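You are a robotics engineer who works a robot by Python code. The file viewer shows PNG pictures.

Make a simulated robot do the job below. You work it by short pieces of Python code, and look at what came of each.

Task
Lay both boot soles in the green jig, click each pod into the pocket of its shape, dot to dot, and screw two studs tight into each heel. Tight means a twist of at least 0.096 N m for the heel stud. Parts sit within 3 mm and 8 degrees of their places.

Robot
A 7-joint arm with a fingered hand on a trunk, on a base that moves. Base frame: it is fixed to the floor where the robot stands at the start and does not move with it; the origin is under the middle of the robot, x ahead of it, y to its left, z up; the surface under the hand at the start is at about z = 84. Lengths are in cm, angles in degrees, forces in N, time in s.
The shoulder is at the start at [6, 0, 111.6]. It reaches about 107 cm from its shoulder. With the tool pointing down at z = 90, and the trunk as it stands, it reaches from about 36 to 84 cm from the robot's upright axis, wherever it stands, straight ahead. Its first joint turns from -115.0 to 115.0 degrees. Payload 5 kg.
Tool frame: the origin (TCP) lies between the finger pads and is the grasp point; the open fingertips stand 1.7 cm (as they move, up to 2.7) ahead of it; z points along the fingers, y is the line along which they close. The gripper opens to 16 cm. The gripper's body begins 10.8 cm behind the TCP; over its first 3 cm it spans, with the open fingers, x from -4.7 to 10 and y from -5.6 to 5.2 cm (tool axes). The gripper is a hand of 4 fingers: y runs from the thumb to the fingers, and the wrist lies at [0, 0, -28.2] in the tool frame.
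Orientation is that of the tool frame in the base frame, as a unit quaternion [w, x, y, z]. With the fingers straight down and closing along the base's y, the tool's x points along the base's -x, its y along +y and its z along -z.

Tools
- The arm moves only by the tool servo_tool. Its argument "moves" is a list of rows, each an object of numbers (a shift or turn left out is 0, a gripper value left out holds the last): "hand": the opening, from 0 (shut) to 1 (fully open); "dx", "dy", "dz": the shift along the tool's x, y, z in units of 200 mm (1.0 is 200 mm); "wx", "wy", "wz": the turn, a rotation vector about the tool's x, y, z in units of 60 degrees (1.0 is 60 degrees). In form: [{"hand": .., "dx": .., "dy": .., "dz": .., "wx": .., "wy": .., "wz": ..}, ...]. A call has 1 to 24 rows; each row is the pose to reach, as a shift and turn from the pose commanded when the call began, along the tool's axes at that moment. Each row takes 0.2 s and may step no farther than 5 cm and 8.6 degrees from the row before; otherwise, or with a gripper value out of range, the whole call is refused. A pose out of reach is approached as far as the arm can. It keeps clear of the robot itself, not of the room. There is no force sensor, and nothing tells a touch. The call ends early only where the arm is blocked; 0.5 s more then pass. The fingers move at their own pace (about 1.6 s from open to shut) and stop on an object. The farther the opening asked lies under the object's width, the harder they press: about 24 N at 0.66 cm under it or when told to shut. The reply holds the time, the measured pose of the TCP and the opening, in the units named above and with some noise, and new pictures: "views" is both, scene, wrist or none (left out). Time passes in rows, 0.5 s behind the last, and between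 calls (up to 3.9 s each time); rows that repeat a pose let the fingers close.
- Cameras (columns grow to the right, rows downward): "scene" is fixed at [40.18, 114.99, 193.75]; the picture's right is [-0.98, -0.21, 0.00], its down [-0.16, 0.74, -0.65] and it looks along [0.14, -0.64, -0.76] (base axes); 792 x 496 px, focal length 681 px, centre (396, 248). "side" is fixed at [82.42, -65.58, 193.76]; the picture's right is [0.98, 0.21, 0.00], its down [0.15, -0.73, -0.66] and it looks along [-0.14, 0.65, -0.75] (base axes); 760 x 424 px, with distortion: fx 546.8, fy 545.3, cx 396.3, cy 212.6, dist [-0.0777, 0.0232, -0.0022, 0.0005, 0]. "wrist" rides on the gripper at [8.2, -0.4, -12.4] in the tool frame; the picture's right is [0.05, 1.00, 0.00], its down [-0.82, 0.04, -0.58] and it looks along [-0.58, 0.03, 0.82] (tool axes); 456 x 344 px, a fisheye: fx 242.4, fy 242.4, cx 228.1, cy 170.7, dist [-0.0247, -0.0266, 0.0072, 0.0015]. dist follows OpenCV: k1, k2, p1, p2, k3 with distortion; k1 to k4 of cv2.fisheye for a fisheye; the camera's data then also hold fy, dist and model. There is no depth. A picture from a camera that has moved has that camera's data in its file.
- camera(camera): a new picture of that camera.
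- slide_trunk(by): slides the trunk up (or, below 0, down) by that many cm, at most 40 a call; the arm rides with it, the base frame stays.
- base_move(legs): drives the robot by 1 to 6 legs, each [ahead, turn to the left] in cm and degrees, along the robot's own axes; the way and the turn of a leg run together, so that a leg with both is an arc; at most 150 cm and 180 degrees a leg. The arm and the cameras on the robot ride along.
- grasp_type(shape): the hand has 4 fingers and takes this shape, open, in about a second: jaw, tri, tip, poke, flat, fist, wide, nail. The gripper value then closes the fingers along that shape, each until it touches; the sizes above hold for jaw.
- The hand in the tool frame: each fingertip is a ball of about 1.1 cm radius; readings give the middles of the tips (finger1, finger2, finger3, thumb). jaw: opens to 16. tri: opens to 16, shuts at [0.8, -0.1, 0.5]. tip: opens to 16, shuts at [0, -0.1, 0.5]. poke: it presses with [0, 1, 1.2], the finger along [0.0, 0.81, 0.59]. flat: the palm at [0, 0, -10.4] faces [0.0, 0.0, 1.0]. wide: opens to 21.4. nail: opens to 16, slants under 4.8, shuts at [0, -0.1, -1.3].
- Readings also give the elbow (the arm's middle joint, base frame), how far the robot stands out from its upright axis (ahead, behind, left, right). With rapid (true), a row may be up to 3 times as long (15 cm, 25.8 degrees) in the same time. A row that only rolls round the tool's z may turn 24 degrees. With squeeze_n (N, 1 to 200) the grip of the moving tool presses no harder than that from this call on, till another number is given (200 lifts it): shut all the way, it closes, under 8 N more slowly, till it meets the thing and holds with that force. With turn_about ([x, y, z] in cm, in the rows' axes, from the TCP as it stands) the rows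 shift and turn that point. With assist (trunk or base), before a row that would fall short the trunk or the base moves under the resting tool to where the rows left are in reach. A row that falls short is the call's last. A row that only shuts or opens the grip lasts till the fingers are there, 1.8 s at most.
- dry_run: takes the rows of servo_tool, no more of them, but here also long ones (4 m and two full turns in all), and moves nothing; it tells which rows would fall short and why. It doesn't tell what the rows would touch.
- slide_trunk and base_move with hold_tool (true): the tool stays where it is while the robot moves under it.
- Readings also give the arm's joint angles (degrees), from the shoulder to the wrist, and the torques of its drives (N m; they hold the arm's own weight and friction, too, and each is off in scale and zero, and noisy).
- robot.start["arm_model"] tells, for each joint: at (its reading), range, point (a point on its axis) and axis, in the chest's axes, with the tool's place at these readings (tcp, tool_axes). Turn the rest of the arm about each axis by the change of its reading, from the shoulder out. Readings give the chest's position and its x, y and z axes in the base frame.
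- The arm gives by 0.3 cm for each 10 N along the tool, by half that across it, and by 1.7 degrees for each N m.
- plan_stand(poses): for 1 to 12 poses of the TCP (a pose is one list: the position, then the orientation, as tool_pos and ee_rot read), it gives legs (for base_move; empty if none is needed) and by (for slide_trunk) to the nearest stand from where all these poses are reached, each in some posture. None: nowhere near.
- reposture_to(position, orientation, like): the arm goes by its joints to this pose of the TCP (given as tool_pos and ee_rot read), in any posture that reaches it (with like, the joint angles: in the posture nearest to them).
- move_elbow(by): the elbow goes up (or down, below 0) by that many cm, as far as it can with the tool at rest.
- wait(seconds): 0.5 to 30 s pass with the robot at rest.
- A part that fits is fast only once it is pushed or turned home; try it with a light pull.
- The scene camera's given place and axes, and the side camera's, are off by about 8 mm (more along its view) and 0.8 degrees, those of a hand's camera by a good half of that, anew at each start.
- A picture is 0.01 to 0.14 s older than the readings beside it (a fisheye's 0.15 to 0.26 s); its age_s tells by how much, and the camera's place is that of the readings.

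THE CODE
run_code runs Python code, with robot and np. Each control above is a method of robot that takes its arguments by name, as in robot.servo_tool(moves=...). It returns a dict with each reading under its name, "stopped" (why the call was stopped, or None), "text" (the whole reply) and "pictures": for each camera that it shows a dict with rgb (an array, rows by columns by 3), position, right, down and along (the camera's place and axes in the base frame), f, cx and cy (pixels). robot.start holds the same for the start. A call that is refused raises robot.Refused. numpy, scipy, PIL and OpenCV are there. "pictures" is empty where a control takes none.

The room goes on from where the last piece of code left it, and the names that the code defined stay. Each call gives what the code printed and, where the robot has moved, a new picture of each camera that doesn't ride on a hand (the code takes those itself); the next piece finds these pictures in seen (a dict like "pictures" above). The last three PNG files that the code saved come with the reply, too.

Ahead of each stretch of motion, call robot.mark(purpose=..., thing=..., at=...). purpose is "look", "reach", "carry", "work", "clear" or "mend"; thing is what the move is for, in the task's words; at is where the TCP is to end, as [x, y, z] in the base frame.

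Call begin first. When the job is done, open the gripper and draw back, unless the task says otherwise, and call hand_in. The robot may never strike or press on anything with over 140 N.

Request:
begin()

```text
The code runs in /workdir/runs/start0.
time: 0.0
tool_pos: [56.72, 23.31, 110.36]
ee_rot: [0.001, 0.0, 1.0, 0.0]
grip_width: 16.0
shape: jaw
fingertips: [[3.0, 9.03, 0.65], [-0.02, 9.0, 0.69], [-3.01, 9.04, 0.71], [0.06, -9.21, 0.38]]
joint angles: [-11.2, 20.8, 17.4, 87.2, -31.6, 86.7, -85.9]
joint torques: [0.97, -24.95, 3.15, -10.92, 0.32, 0.07, 0.07]
elbow: [22.67, 4.44, 146.6]
trunk travel left (down, up): [-72.5, 26.5]
robot x, y, heading: [0.07, -0.05, -0.0]
stands out: [61.8, 30.2, 34.5, 34.5]
chest position: [0.0, -0.01, 111.51]
chest axes: [[1.0, 0.0, 0.0], [0.0, 1.0, -0.0001], [0.0, 0.0001, 1.0]]
at 0 s; pictures: scene, side
```

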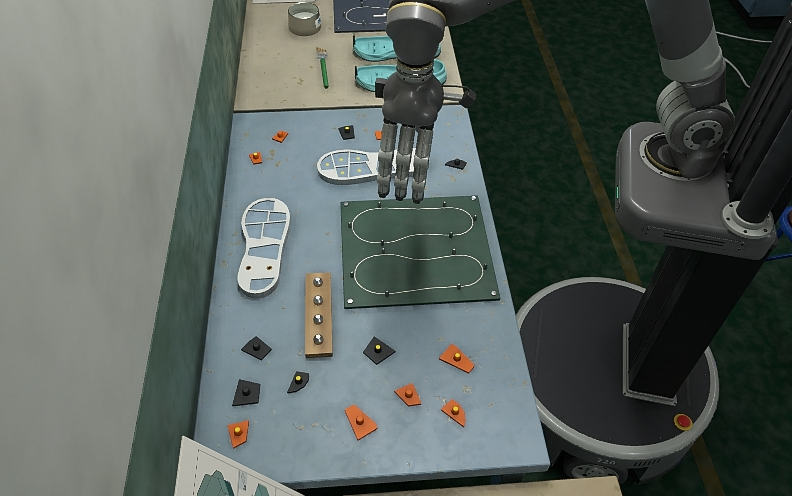

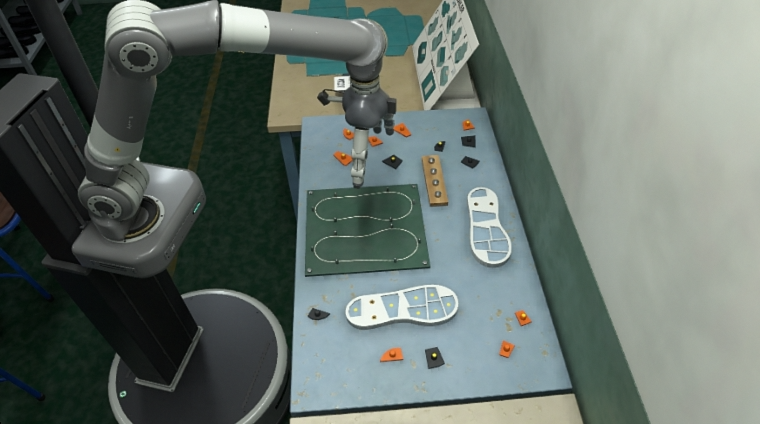

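```python
import cv2, pickle
from PIL import Image
print(robot.start.keys())
print(robot.start['arm_model'])
print({k:(v if k!='rgb' else v.shape) for k,v in robot.start['pictures']['scene'].items()})
print({k:(v if k!='rgb' else v.shape) for k,v in robot.start['pictures']['side'].items()})
r=robot.camera(camera='wrist')
print(r['text'])
w=r['pictures']['wrist']
print({k:(v if k!='rgb' else v.shape) for k,v in w.items()})
S0=robot.start['pictures']['scene'];D0=robot.start['pictures']['side'];W0=w
def crop(p,x0,y0,x1,y1,s,name):
    im=p['rgb'] if isinstance(p,dict) else p
    c=im[y0:y1,x0:x1]
    c=cv2.resize(c,None,fx=s,fy=s,interpolation=cv2.INTER_CUBIC)
    Image.fromarray(c).save(name)
crop(S0,190,100,560,490,3,'a.png')
crop(D0,280,100,580,420,4,'b.png')
crop(w,0,0,456,344,3,'c.png')
```

```text
dict_keys(['stopped', 'text', 'time', 'tool_pos', 'ee_rot', 'grip_width', 'shape', 'fingertips', 'joint angles', 'joint torques', 'elbow', 'trunk travel left (down, up)', 'robot x, y, heading', 'stands out', 'chest position', 'chest axes', 'pictures', 'arm_model'])
{'at': [-11.23, 20.84, 17.35, 87.19, -31.61, 86.66, -85.88], 'range': [[-112.0, 112.0], [-18.0, 155.0], [-147.0, 147.0], [2.0, 147.0], [-164.0, 164.0], [-164.0, 164.0], [-172.0, 172.0]], 'point': [[5.99, -0.01, -9.99], [5.99, -0.01, 0.01], [10.04, 0.79, 10.85], [22.72, 4.5, 34.82], [34.42, 10.59, 34.89], [56.69, 23.13, 27.05], [56.69, 23.13, 20.05]], 'axis': [[0.0, 0.0001, -1.0], [-0.1947, 0.9809, 0.0001], [0.3488, 0.0691, 0.9346], [-0.4593, 0.8819, 0.1062], [0.833, 0.4691, -0.2932], [-0.062, 0.864, -0.4996], [0.0003, 0.0007, -1.0]], 'slides': [False, False, False, False, False, False, False], 'tcp': [56.7, 23.15, -1.12], 'tool_axes': [[-1.0, 0.0, -0.0003], [0.0, 1.0, 0.0007], [0.0003, 0.0007, -1.0]]}
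{'position': array([ 40.18, 114.99, 193.75]), 'right': array([-0.9768, -0.2141,  0.    ]), 'down': array([-0.1621,  0.7395, -0.6534]), 'along': array([ 0.1399, -0.6382, -0.7571]), 'f': 681.4, 'cx': 396.0, 'cy': 248.0, 'age_s': 0.112, 'rgb': (496, 792, 3)}
{'position': array([ 82.42, -65.58, 193.76]), 'right': array([0.9787, 0.2054, 0.    ]), 'down': array([ 0.1536, -0.7317, -0.6641]), 'along': array([-0.1364,  0.6499, -0.7477]), 'f': 546.8, 'cx': 396.3, 'cy': 212.6, 'fy': 545.3, 'dist': array([-0.0777,  0.0232, -0.0022,  0.0005,  0.    ]), 'model': 'radial', 'age_s': 0.113, 'rgb': (424, 760, 3)}
taken
{'position': array([ 48.42,  22.71, 122.82]), 'right': array([-5.230e-02,  9.987e-01, -3.000e-04]), 'down': array([0.8157, 0.0429, 0.5769]), 'along': array([ 0.5762,  0.03  , -0.8168]), 'f': 242.4, 'cx': 228.1, 'cy': 170.7, 'fy': 242.4, 'dist': array([-0.0247, -0.0266,  0.0072,  0.0015]), 'model': 'fisheye', 'age_s': 0.194, 'rgb': (344, 456, 3)}
at 0 s; pictures: a.png, b.png, c.png
```

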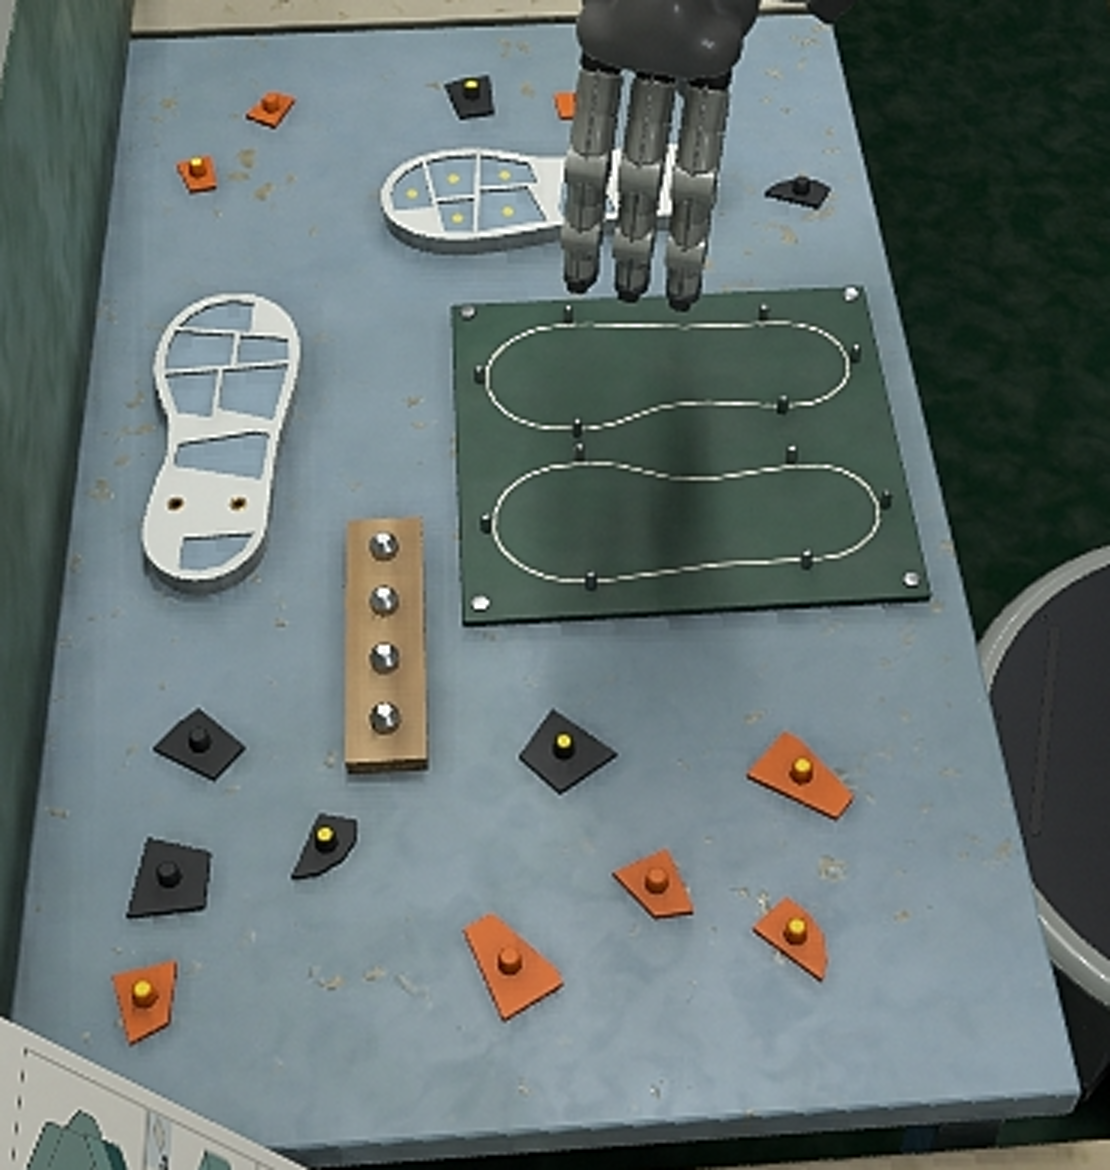

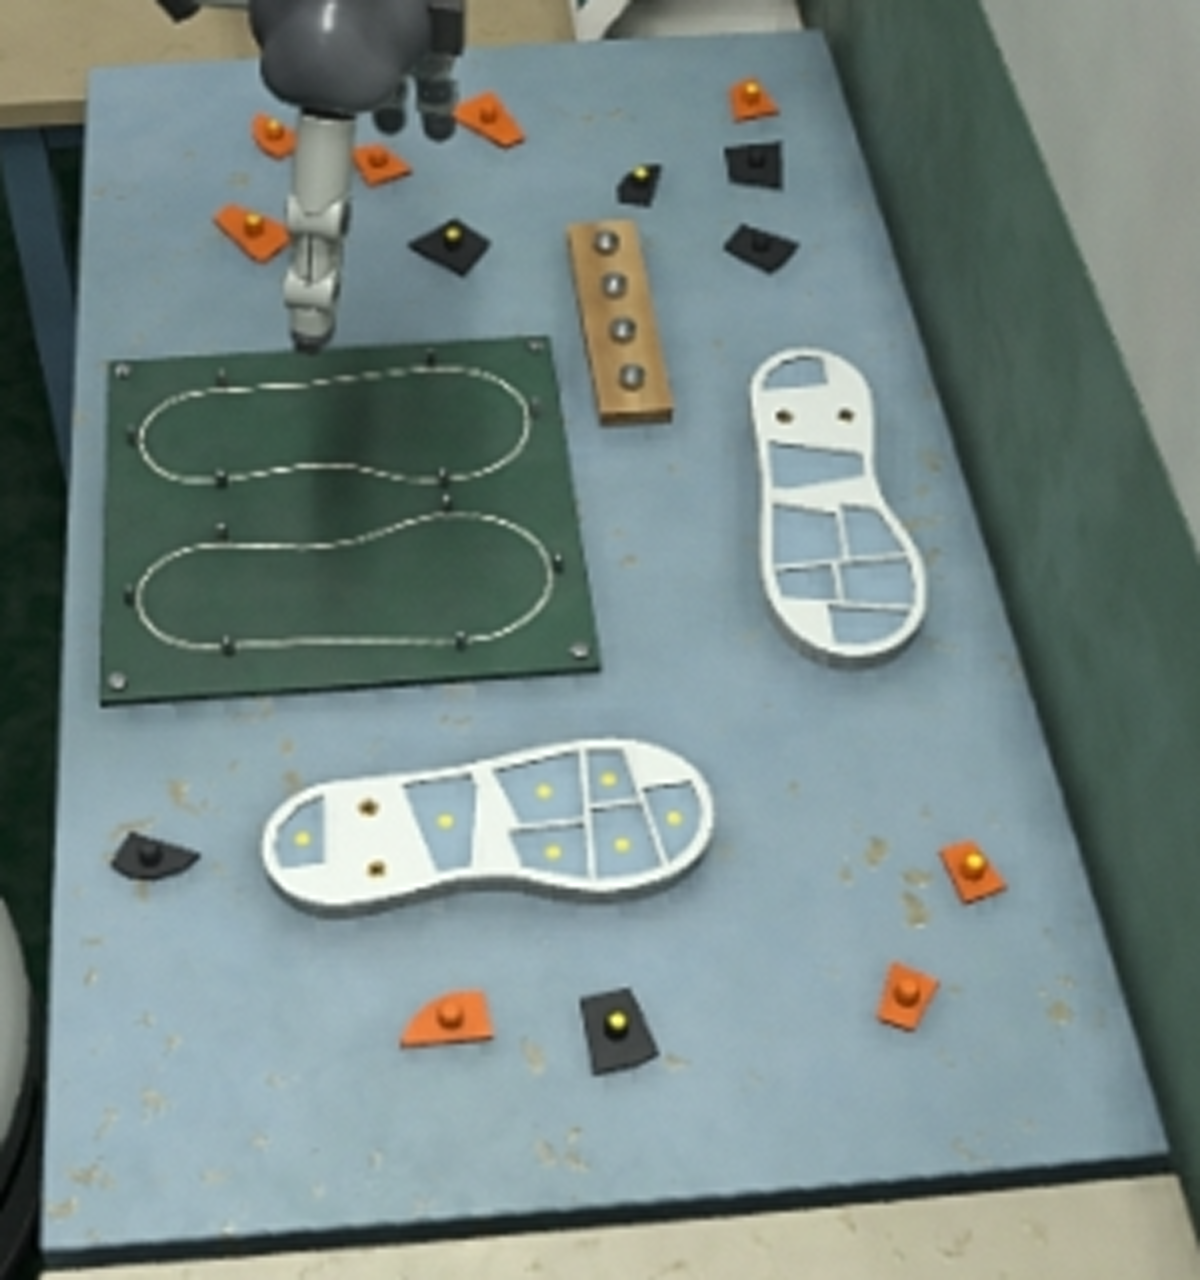

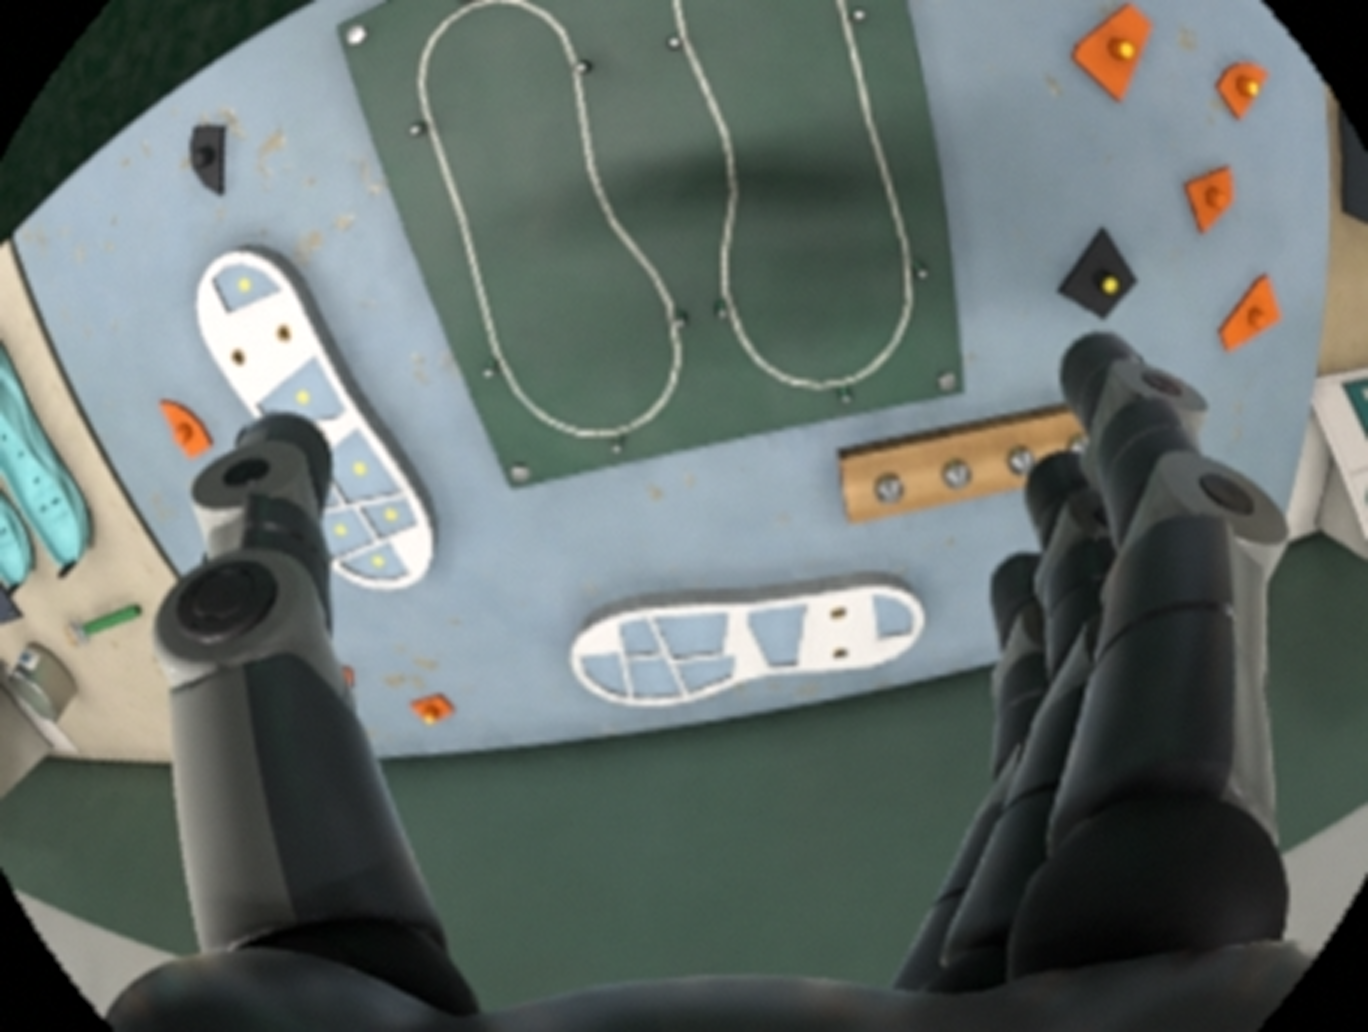

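```python
from scipy.spatial.transform import Rotation as Rot
from scipy.optimize import least_squares
import copy, time
def camR(p): 
    R=np.array([p['right'],p['down'],p['along']],float)
    u,s,vt=np.linalg.svd(R); return u@vt
def proj(p,P):
    P=np.asarray(P,float); sh=P.shape[:-1]; P=P.reshape(-1,3)
    c=(P-np.asarray(p['position']))@camR(p).T
    f=p['f']; fy=p.get('fy',f); m=p.get('model')
    if m=='fisheye':
        k=p['dist']; r=np.hypot(c[:,0],c[:,1]); th=np.arctan2(r,c[:,2]); t2=th*th
        td=th*(1+k[0]*t2+k[1]*t2**2+k[2]*t2**3+k[3]*t2**4)
        s=td/np.maximum(r,1e-9); x=c[:,0]*s; y=c[:,1]*s
    else:
        x=c[:,0]/c[:,2]; y=c[:,1]/c[:,2]
        if m=='radial':
            k1,k2,p1,p2,k3=p['dist']; r2=x*x+y*y; g=1+k1*r2+k2*r2*r2+k3*r2**3
            x,y=x*g+2*p1*x*y+p2*(r2+2*x*x), y*g+p1*(r2+2*y*y)+2*p2*x*y
    return np.stack([f*x+p['cx'],fy*y+p['cy']],-1).reshape(sh+(2,))
def ray(p,uv):
    uv=np.asarray(uv,float); sh=uv.shape[:-1]; uv=uv.reshape(-1,2)
    f=p['f']; fy=p.get('fy',f); m=p.get('model')
    x=(uv[:,0]-p['cx'])/f; y=(uv[:,1]-p['cy'])/fy
    if m=='fisheye':
        k=p['dist']; td=np.hypot(x,y); th=td.copy()
        for i in range(12):
            t2=th*th
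            g=th*(1+k[0]*t2+k[1]*t2**2+k[2]*t2**3+k[3]*t2**4)-td
            dg=1+3*k[0]*t2+5*k[1]*t2**2+7*k[2]*t2**3+9*k[3]*t2**4
            th=th-g/dg
        s=np.sin(th)/np.maximum(td,1e-9); d=np.stack([x*s,y*s,np.cos(th)],-1)
    else:
        if m=='radial':
            k1,k2,p1,p2,k3=p['dist']; xd,yd=x.copy(),y.copy()
            for i in range(20):
                r2=x*x+y*y; g=1+k1*r2+k2*r2*r2+k3*r2**3
                x,y=(xd-2*p1*x*y-p2*(r2+2*x*x))/g,(yd-p1*(r2+2*y*y)-2*p2*x*y)/g
        d=np.stack([x,y,np.ones_like(x)],-1); d/=np.linalg.norm(d,axis=1)[:,None]
    return (d@camR(p)).reshape(sh+(3,))
def onz(p,uv,z):
    d=ray(p,uv); o=np.asarray(p['position'],float)
    t=(z-o[2])/d[...,2]; return o+d*t[...,None]
def tri(obs):
    A=np.zeros((3,3));b=np.zeros(3)
    for p,uv in obs:
        d=ray(p,uv);M=np.eye(3)-np.outer(d,d);A+=M;b+=M@np.asarray(p['position'])
    return np.linalg.solve(A,b)
def ortho(p,z,x0,x1,y0,y1,s,interp=cv2.INTER_CUBIC):
    # image: columns = +x, rows = -y  (seen from above)
    xs=x0+(np.arange(int((x1-x0)*s))+.5)/s; ys=y1-(np.arange(int((y1-y0)*s))+.5)/s
    X,Y=np.meshgrid(xs,ys); uv=proj(p,np.stack([X,Y,np.full_like(X,z)],-1)).astype(np.float32)
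    return cv2.remap(p['rgb'],uv[...,0],uv[...,1],interp)
def grid(im,x0,x1,y0,y1,s,step=5):
    im=np.ascontiguousarray(np.clip(im,0,255).astype(np.uint8))
    for x in np.arange(np.ceil(x0/step)*step,x1,step):
        c=int((x-x0)*s); cv2.line(im,(c,0),(c,8),(255,0,0),1); cv2.putText(im,'%g'%x,(c+2,20),0,0.4,(255,0,0),1)
        for y in np.arange(np.ceil(y0/step)*step,y1,step):
            cv2.circle(im,(c,int((y1-y)*s)),1,(255,0,0),-1)
    for y in np.arange(np.ceil(y0/step)*step,y1,step):
        c=int((y1-y)*s); cv2.line(im,(0,c),(8,c),(255,0,0),1); cv2.putText(im,'%g'%y,(10,c+4),0,0.4,(255,0,0),1)
    return im
def save(im,n): Image.fromarray(np.clip(im,0,255).astype(np.uint8)).save(n)
def avgcam(name,n=6):
    rs=[robot.camera(camera=name) for i in range(n)]
    ps=[r['pictures'][name] for r in rs]
    p=dict(ps[0]); p['rgb']=np.mean([q['rgb'].astype(np.float32) for q in ps],0).astype(np.float32)
    for k in ['position','right','down','along']: p[k]=np.mean([q[k] for q in ps],0)
    p['all']=[(q['position'],q['right'],q['down'],q['along']) for q in ps]
    return p,rs
t=time.time()
S0,rs=avgcam('scene',8);D0,_=avgcam('side',8);W0,rw=avgcam('wrist',8)
print(time.time()-t, rw[0].keys(), rw[-1]['text'])
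for a in W0['all']: print(a[0],a[3])
B=(30,105,-45,75)
save(grid(ortho(S0,84,*B,10),*B,10),'a.png')
save(grid(ortho(D0,84,*B,10),*B,10),'b.png')
save(grid(ortho(W0,84,*B,10),*B,10),'c.png')
```

```text
9.695339679718018 dict_keys(['stopped', 'text', 'taken', 'pictures']) taken
[ 48.42  22.71 122.82] [ 0.5762  0.03   -0.8168]
[ 48.42  22.71 122.82] [ 0.5762  0.03   -0.8168]
[ 48.42  22.71 122.82] [ 0.5762  0.03   -0.8168]
[ 48.42  22.71 122.82] [ 0.5762  0.03   -0.8168]
[ 48.42  22.71 122.82] [ 0.5762  0.03   -0.8168]
[ 48.42  22.71 122.82] [ 0.5762  0.03   -0.8168]
[ 48.42  22.71 122.82] [ 0.5762  0.03   -0.8168]
[ 48.42  22.71 122.82] [ 0.5762  0.03   -0.8168]
at 0 s; pictures: a.png, b.png, c.png
```

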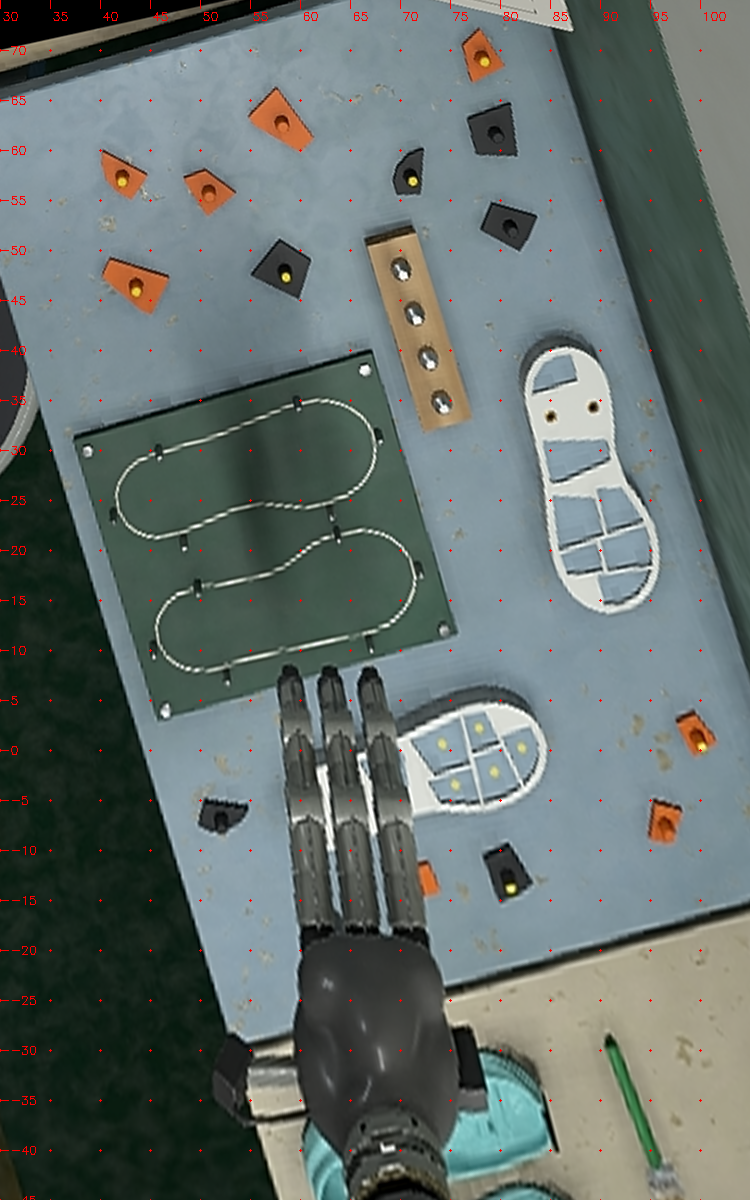

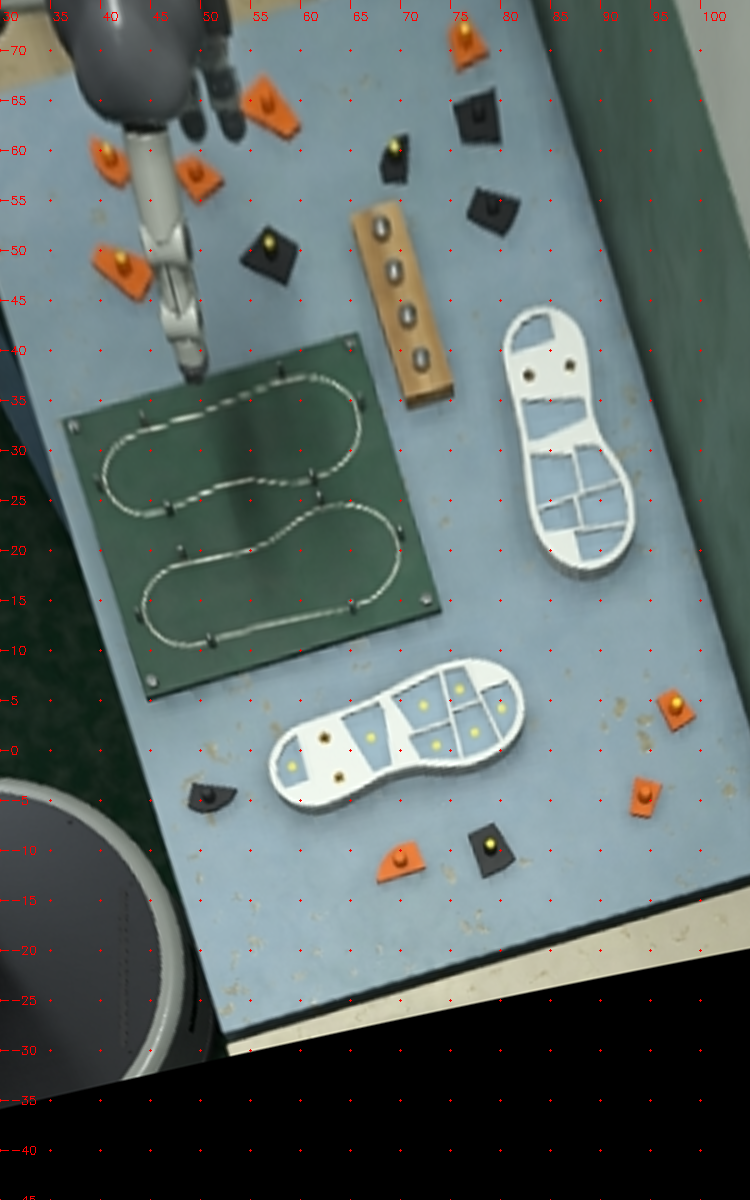

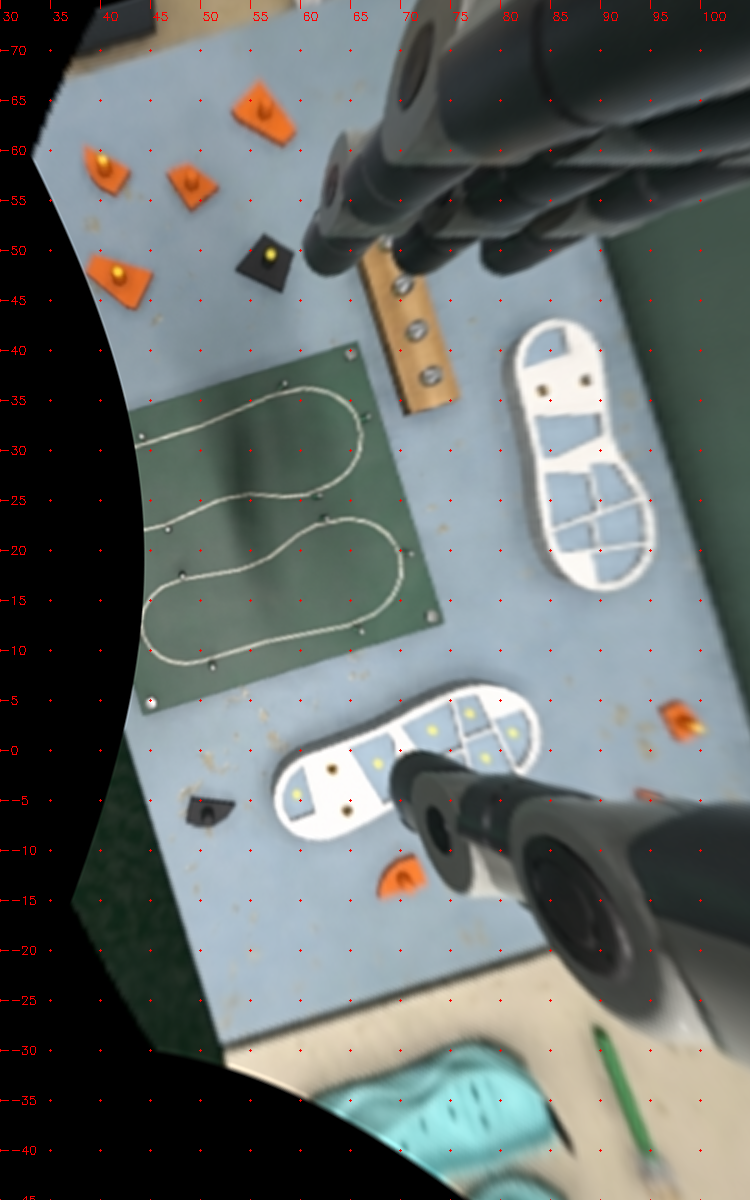

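```python
def crop(p,x0,y0,x1,y1,s,name=None,ticks=10):
    im=p['rgb'] if isinstance(p,dict) else p
    c=np.clip(im[y0:y1,x0:x1].astype(np.float32),0,255)
    c=cv2.resize(c,None,fx=s,fy=s,interpolation=cv2.INTER_CUBIC)
    c=np.ascontiguousarray(np.clip(c,0,255).astype(np.uint8))
    if ticks:
        for x in range((x0//ticks+1)*ticks,x1,ticks):
            cc=int((x-x0+.5)*s); cv2.line(c,(cc,0),(cc,6),(255,0,0),1); cv2.putText(c,str(x),(cc-10,17),0,0.35,(255,0,0),1)
        for y in range((y0//ticks+1)*ticks,y1,ticks):
            cc=int((y-y0+.5)*s); cv2.line(c,(0,cc),(6,cc),(255,0,0),1); cv2.putText(c,str(y),(8,cc+4),0,0.35,(255,0,0),1)
    if name: save(c,name)
    return c
crop(S0,220,260,400,455,7,'a.png')
crop(S0,330,190,510,320,8,'b.png')
crop(S0,225,115,400,305,7,'c.png')
```

```text
at 0 s; pictures: a.png, b.png, c.png
```

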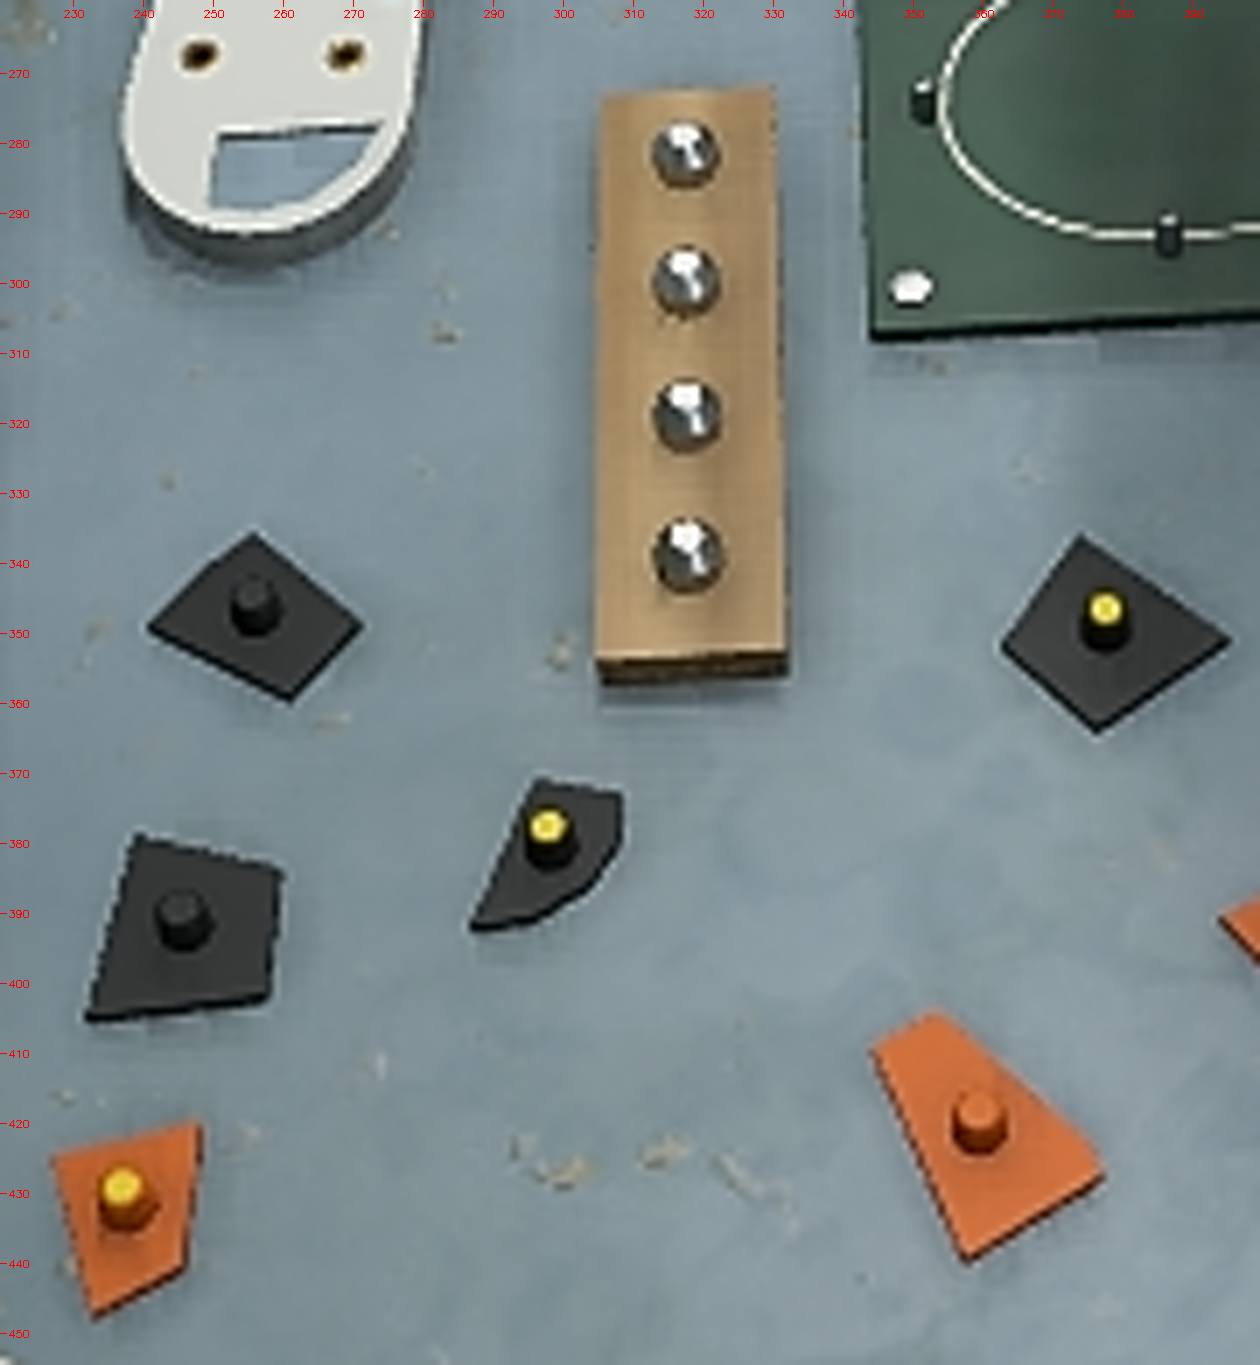

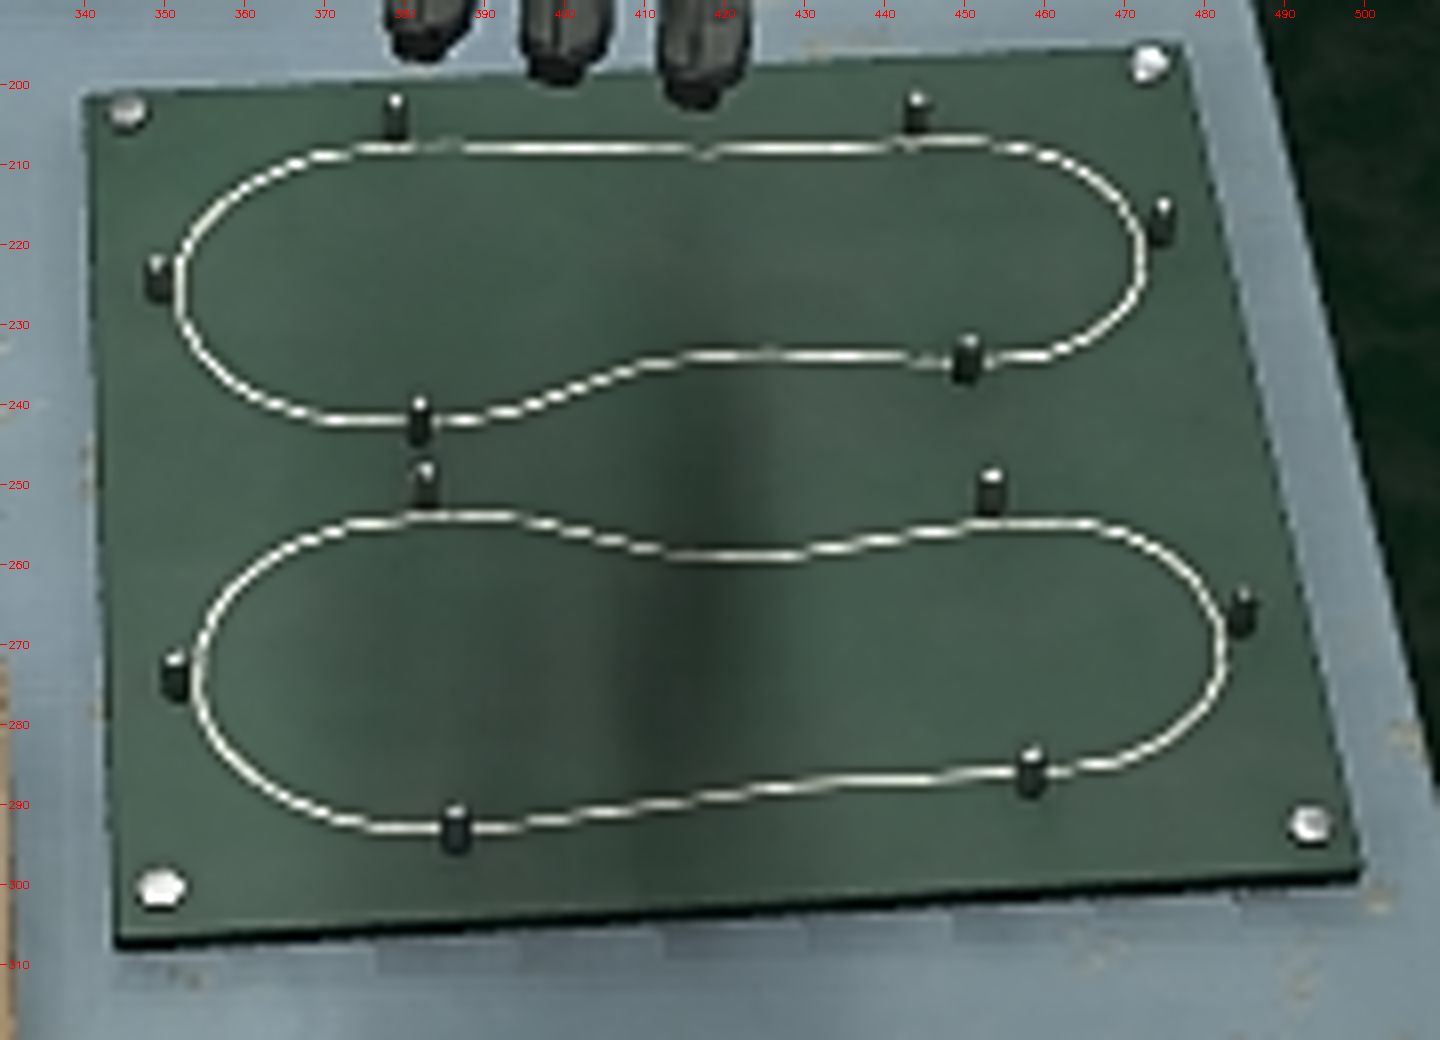

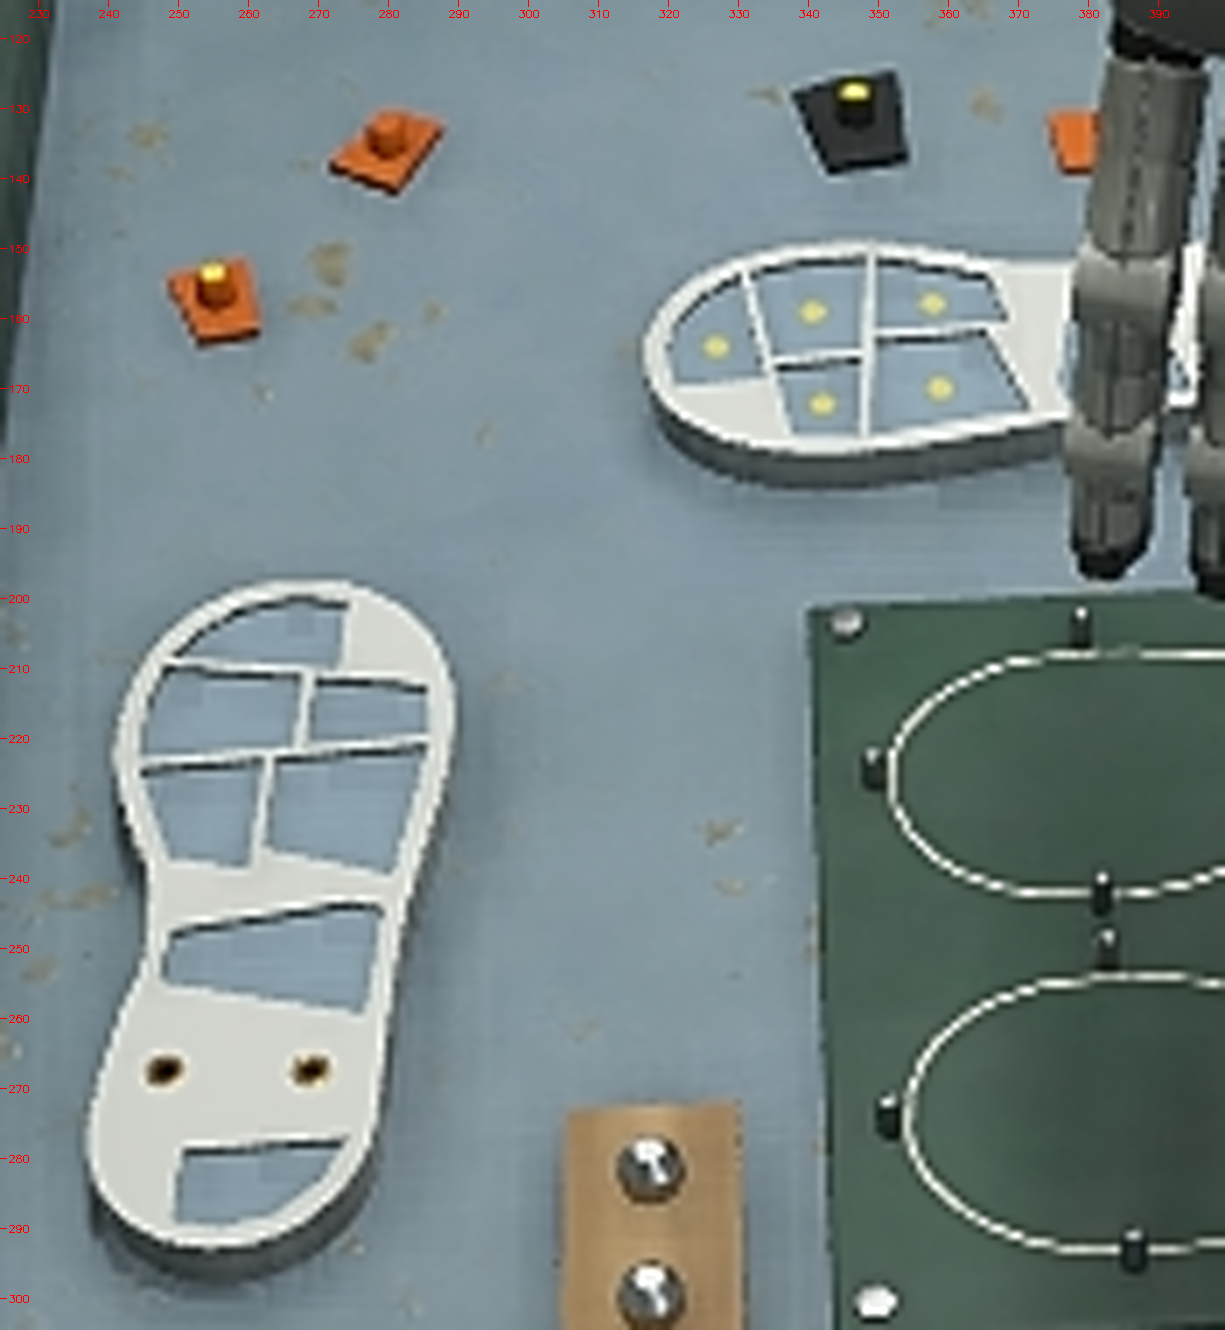

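```python
crop(D0,295,270,545,380,6,'a.png')
crop(D0,295,110,520,285,6,'b.png')
crop(W0,30,0,440,250,4,'c.png')
```

```text
at 0 s; pictures: a.png, b.png, c.png
```

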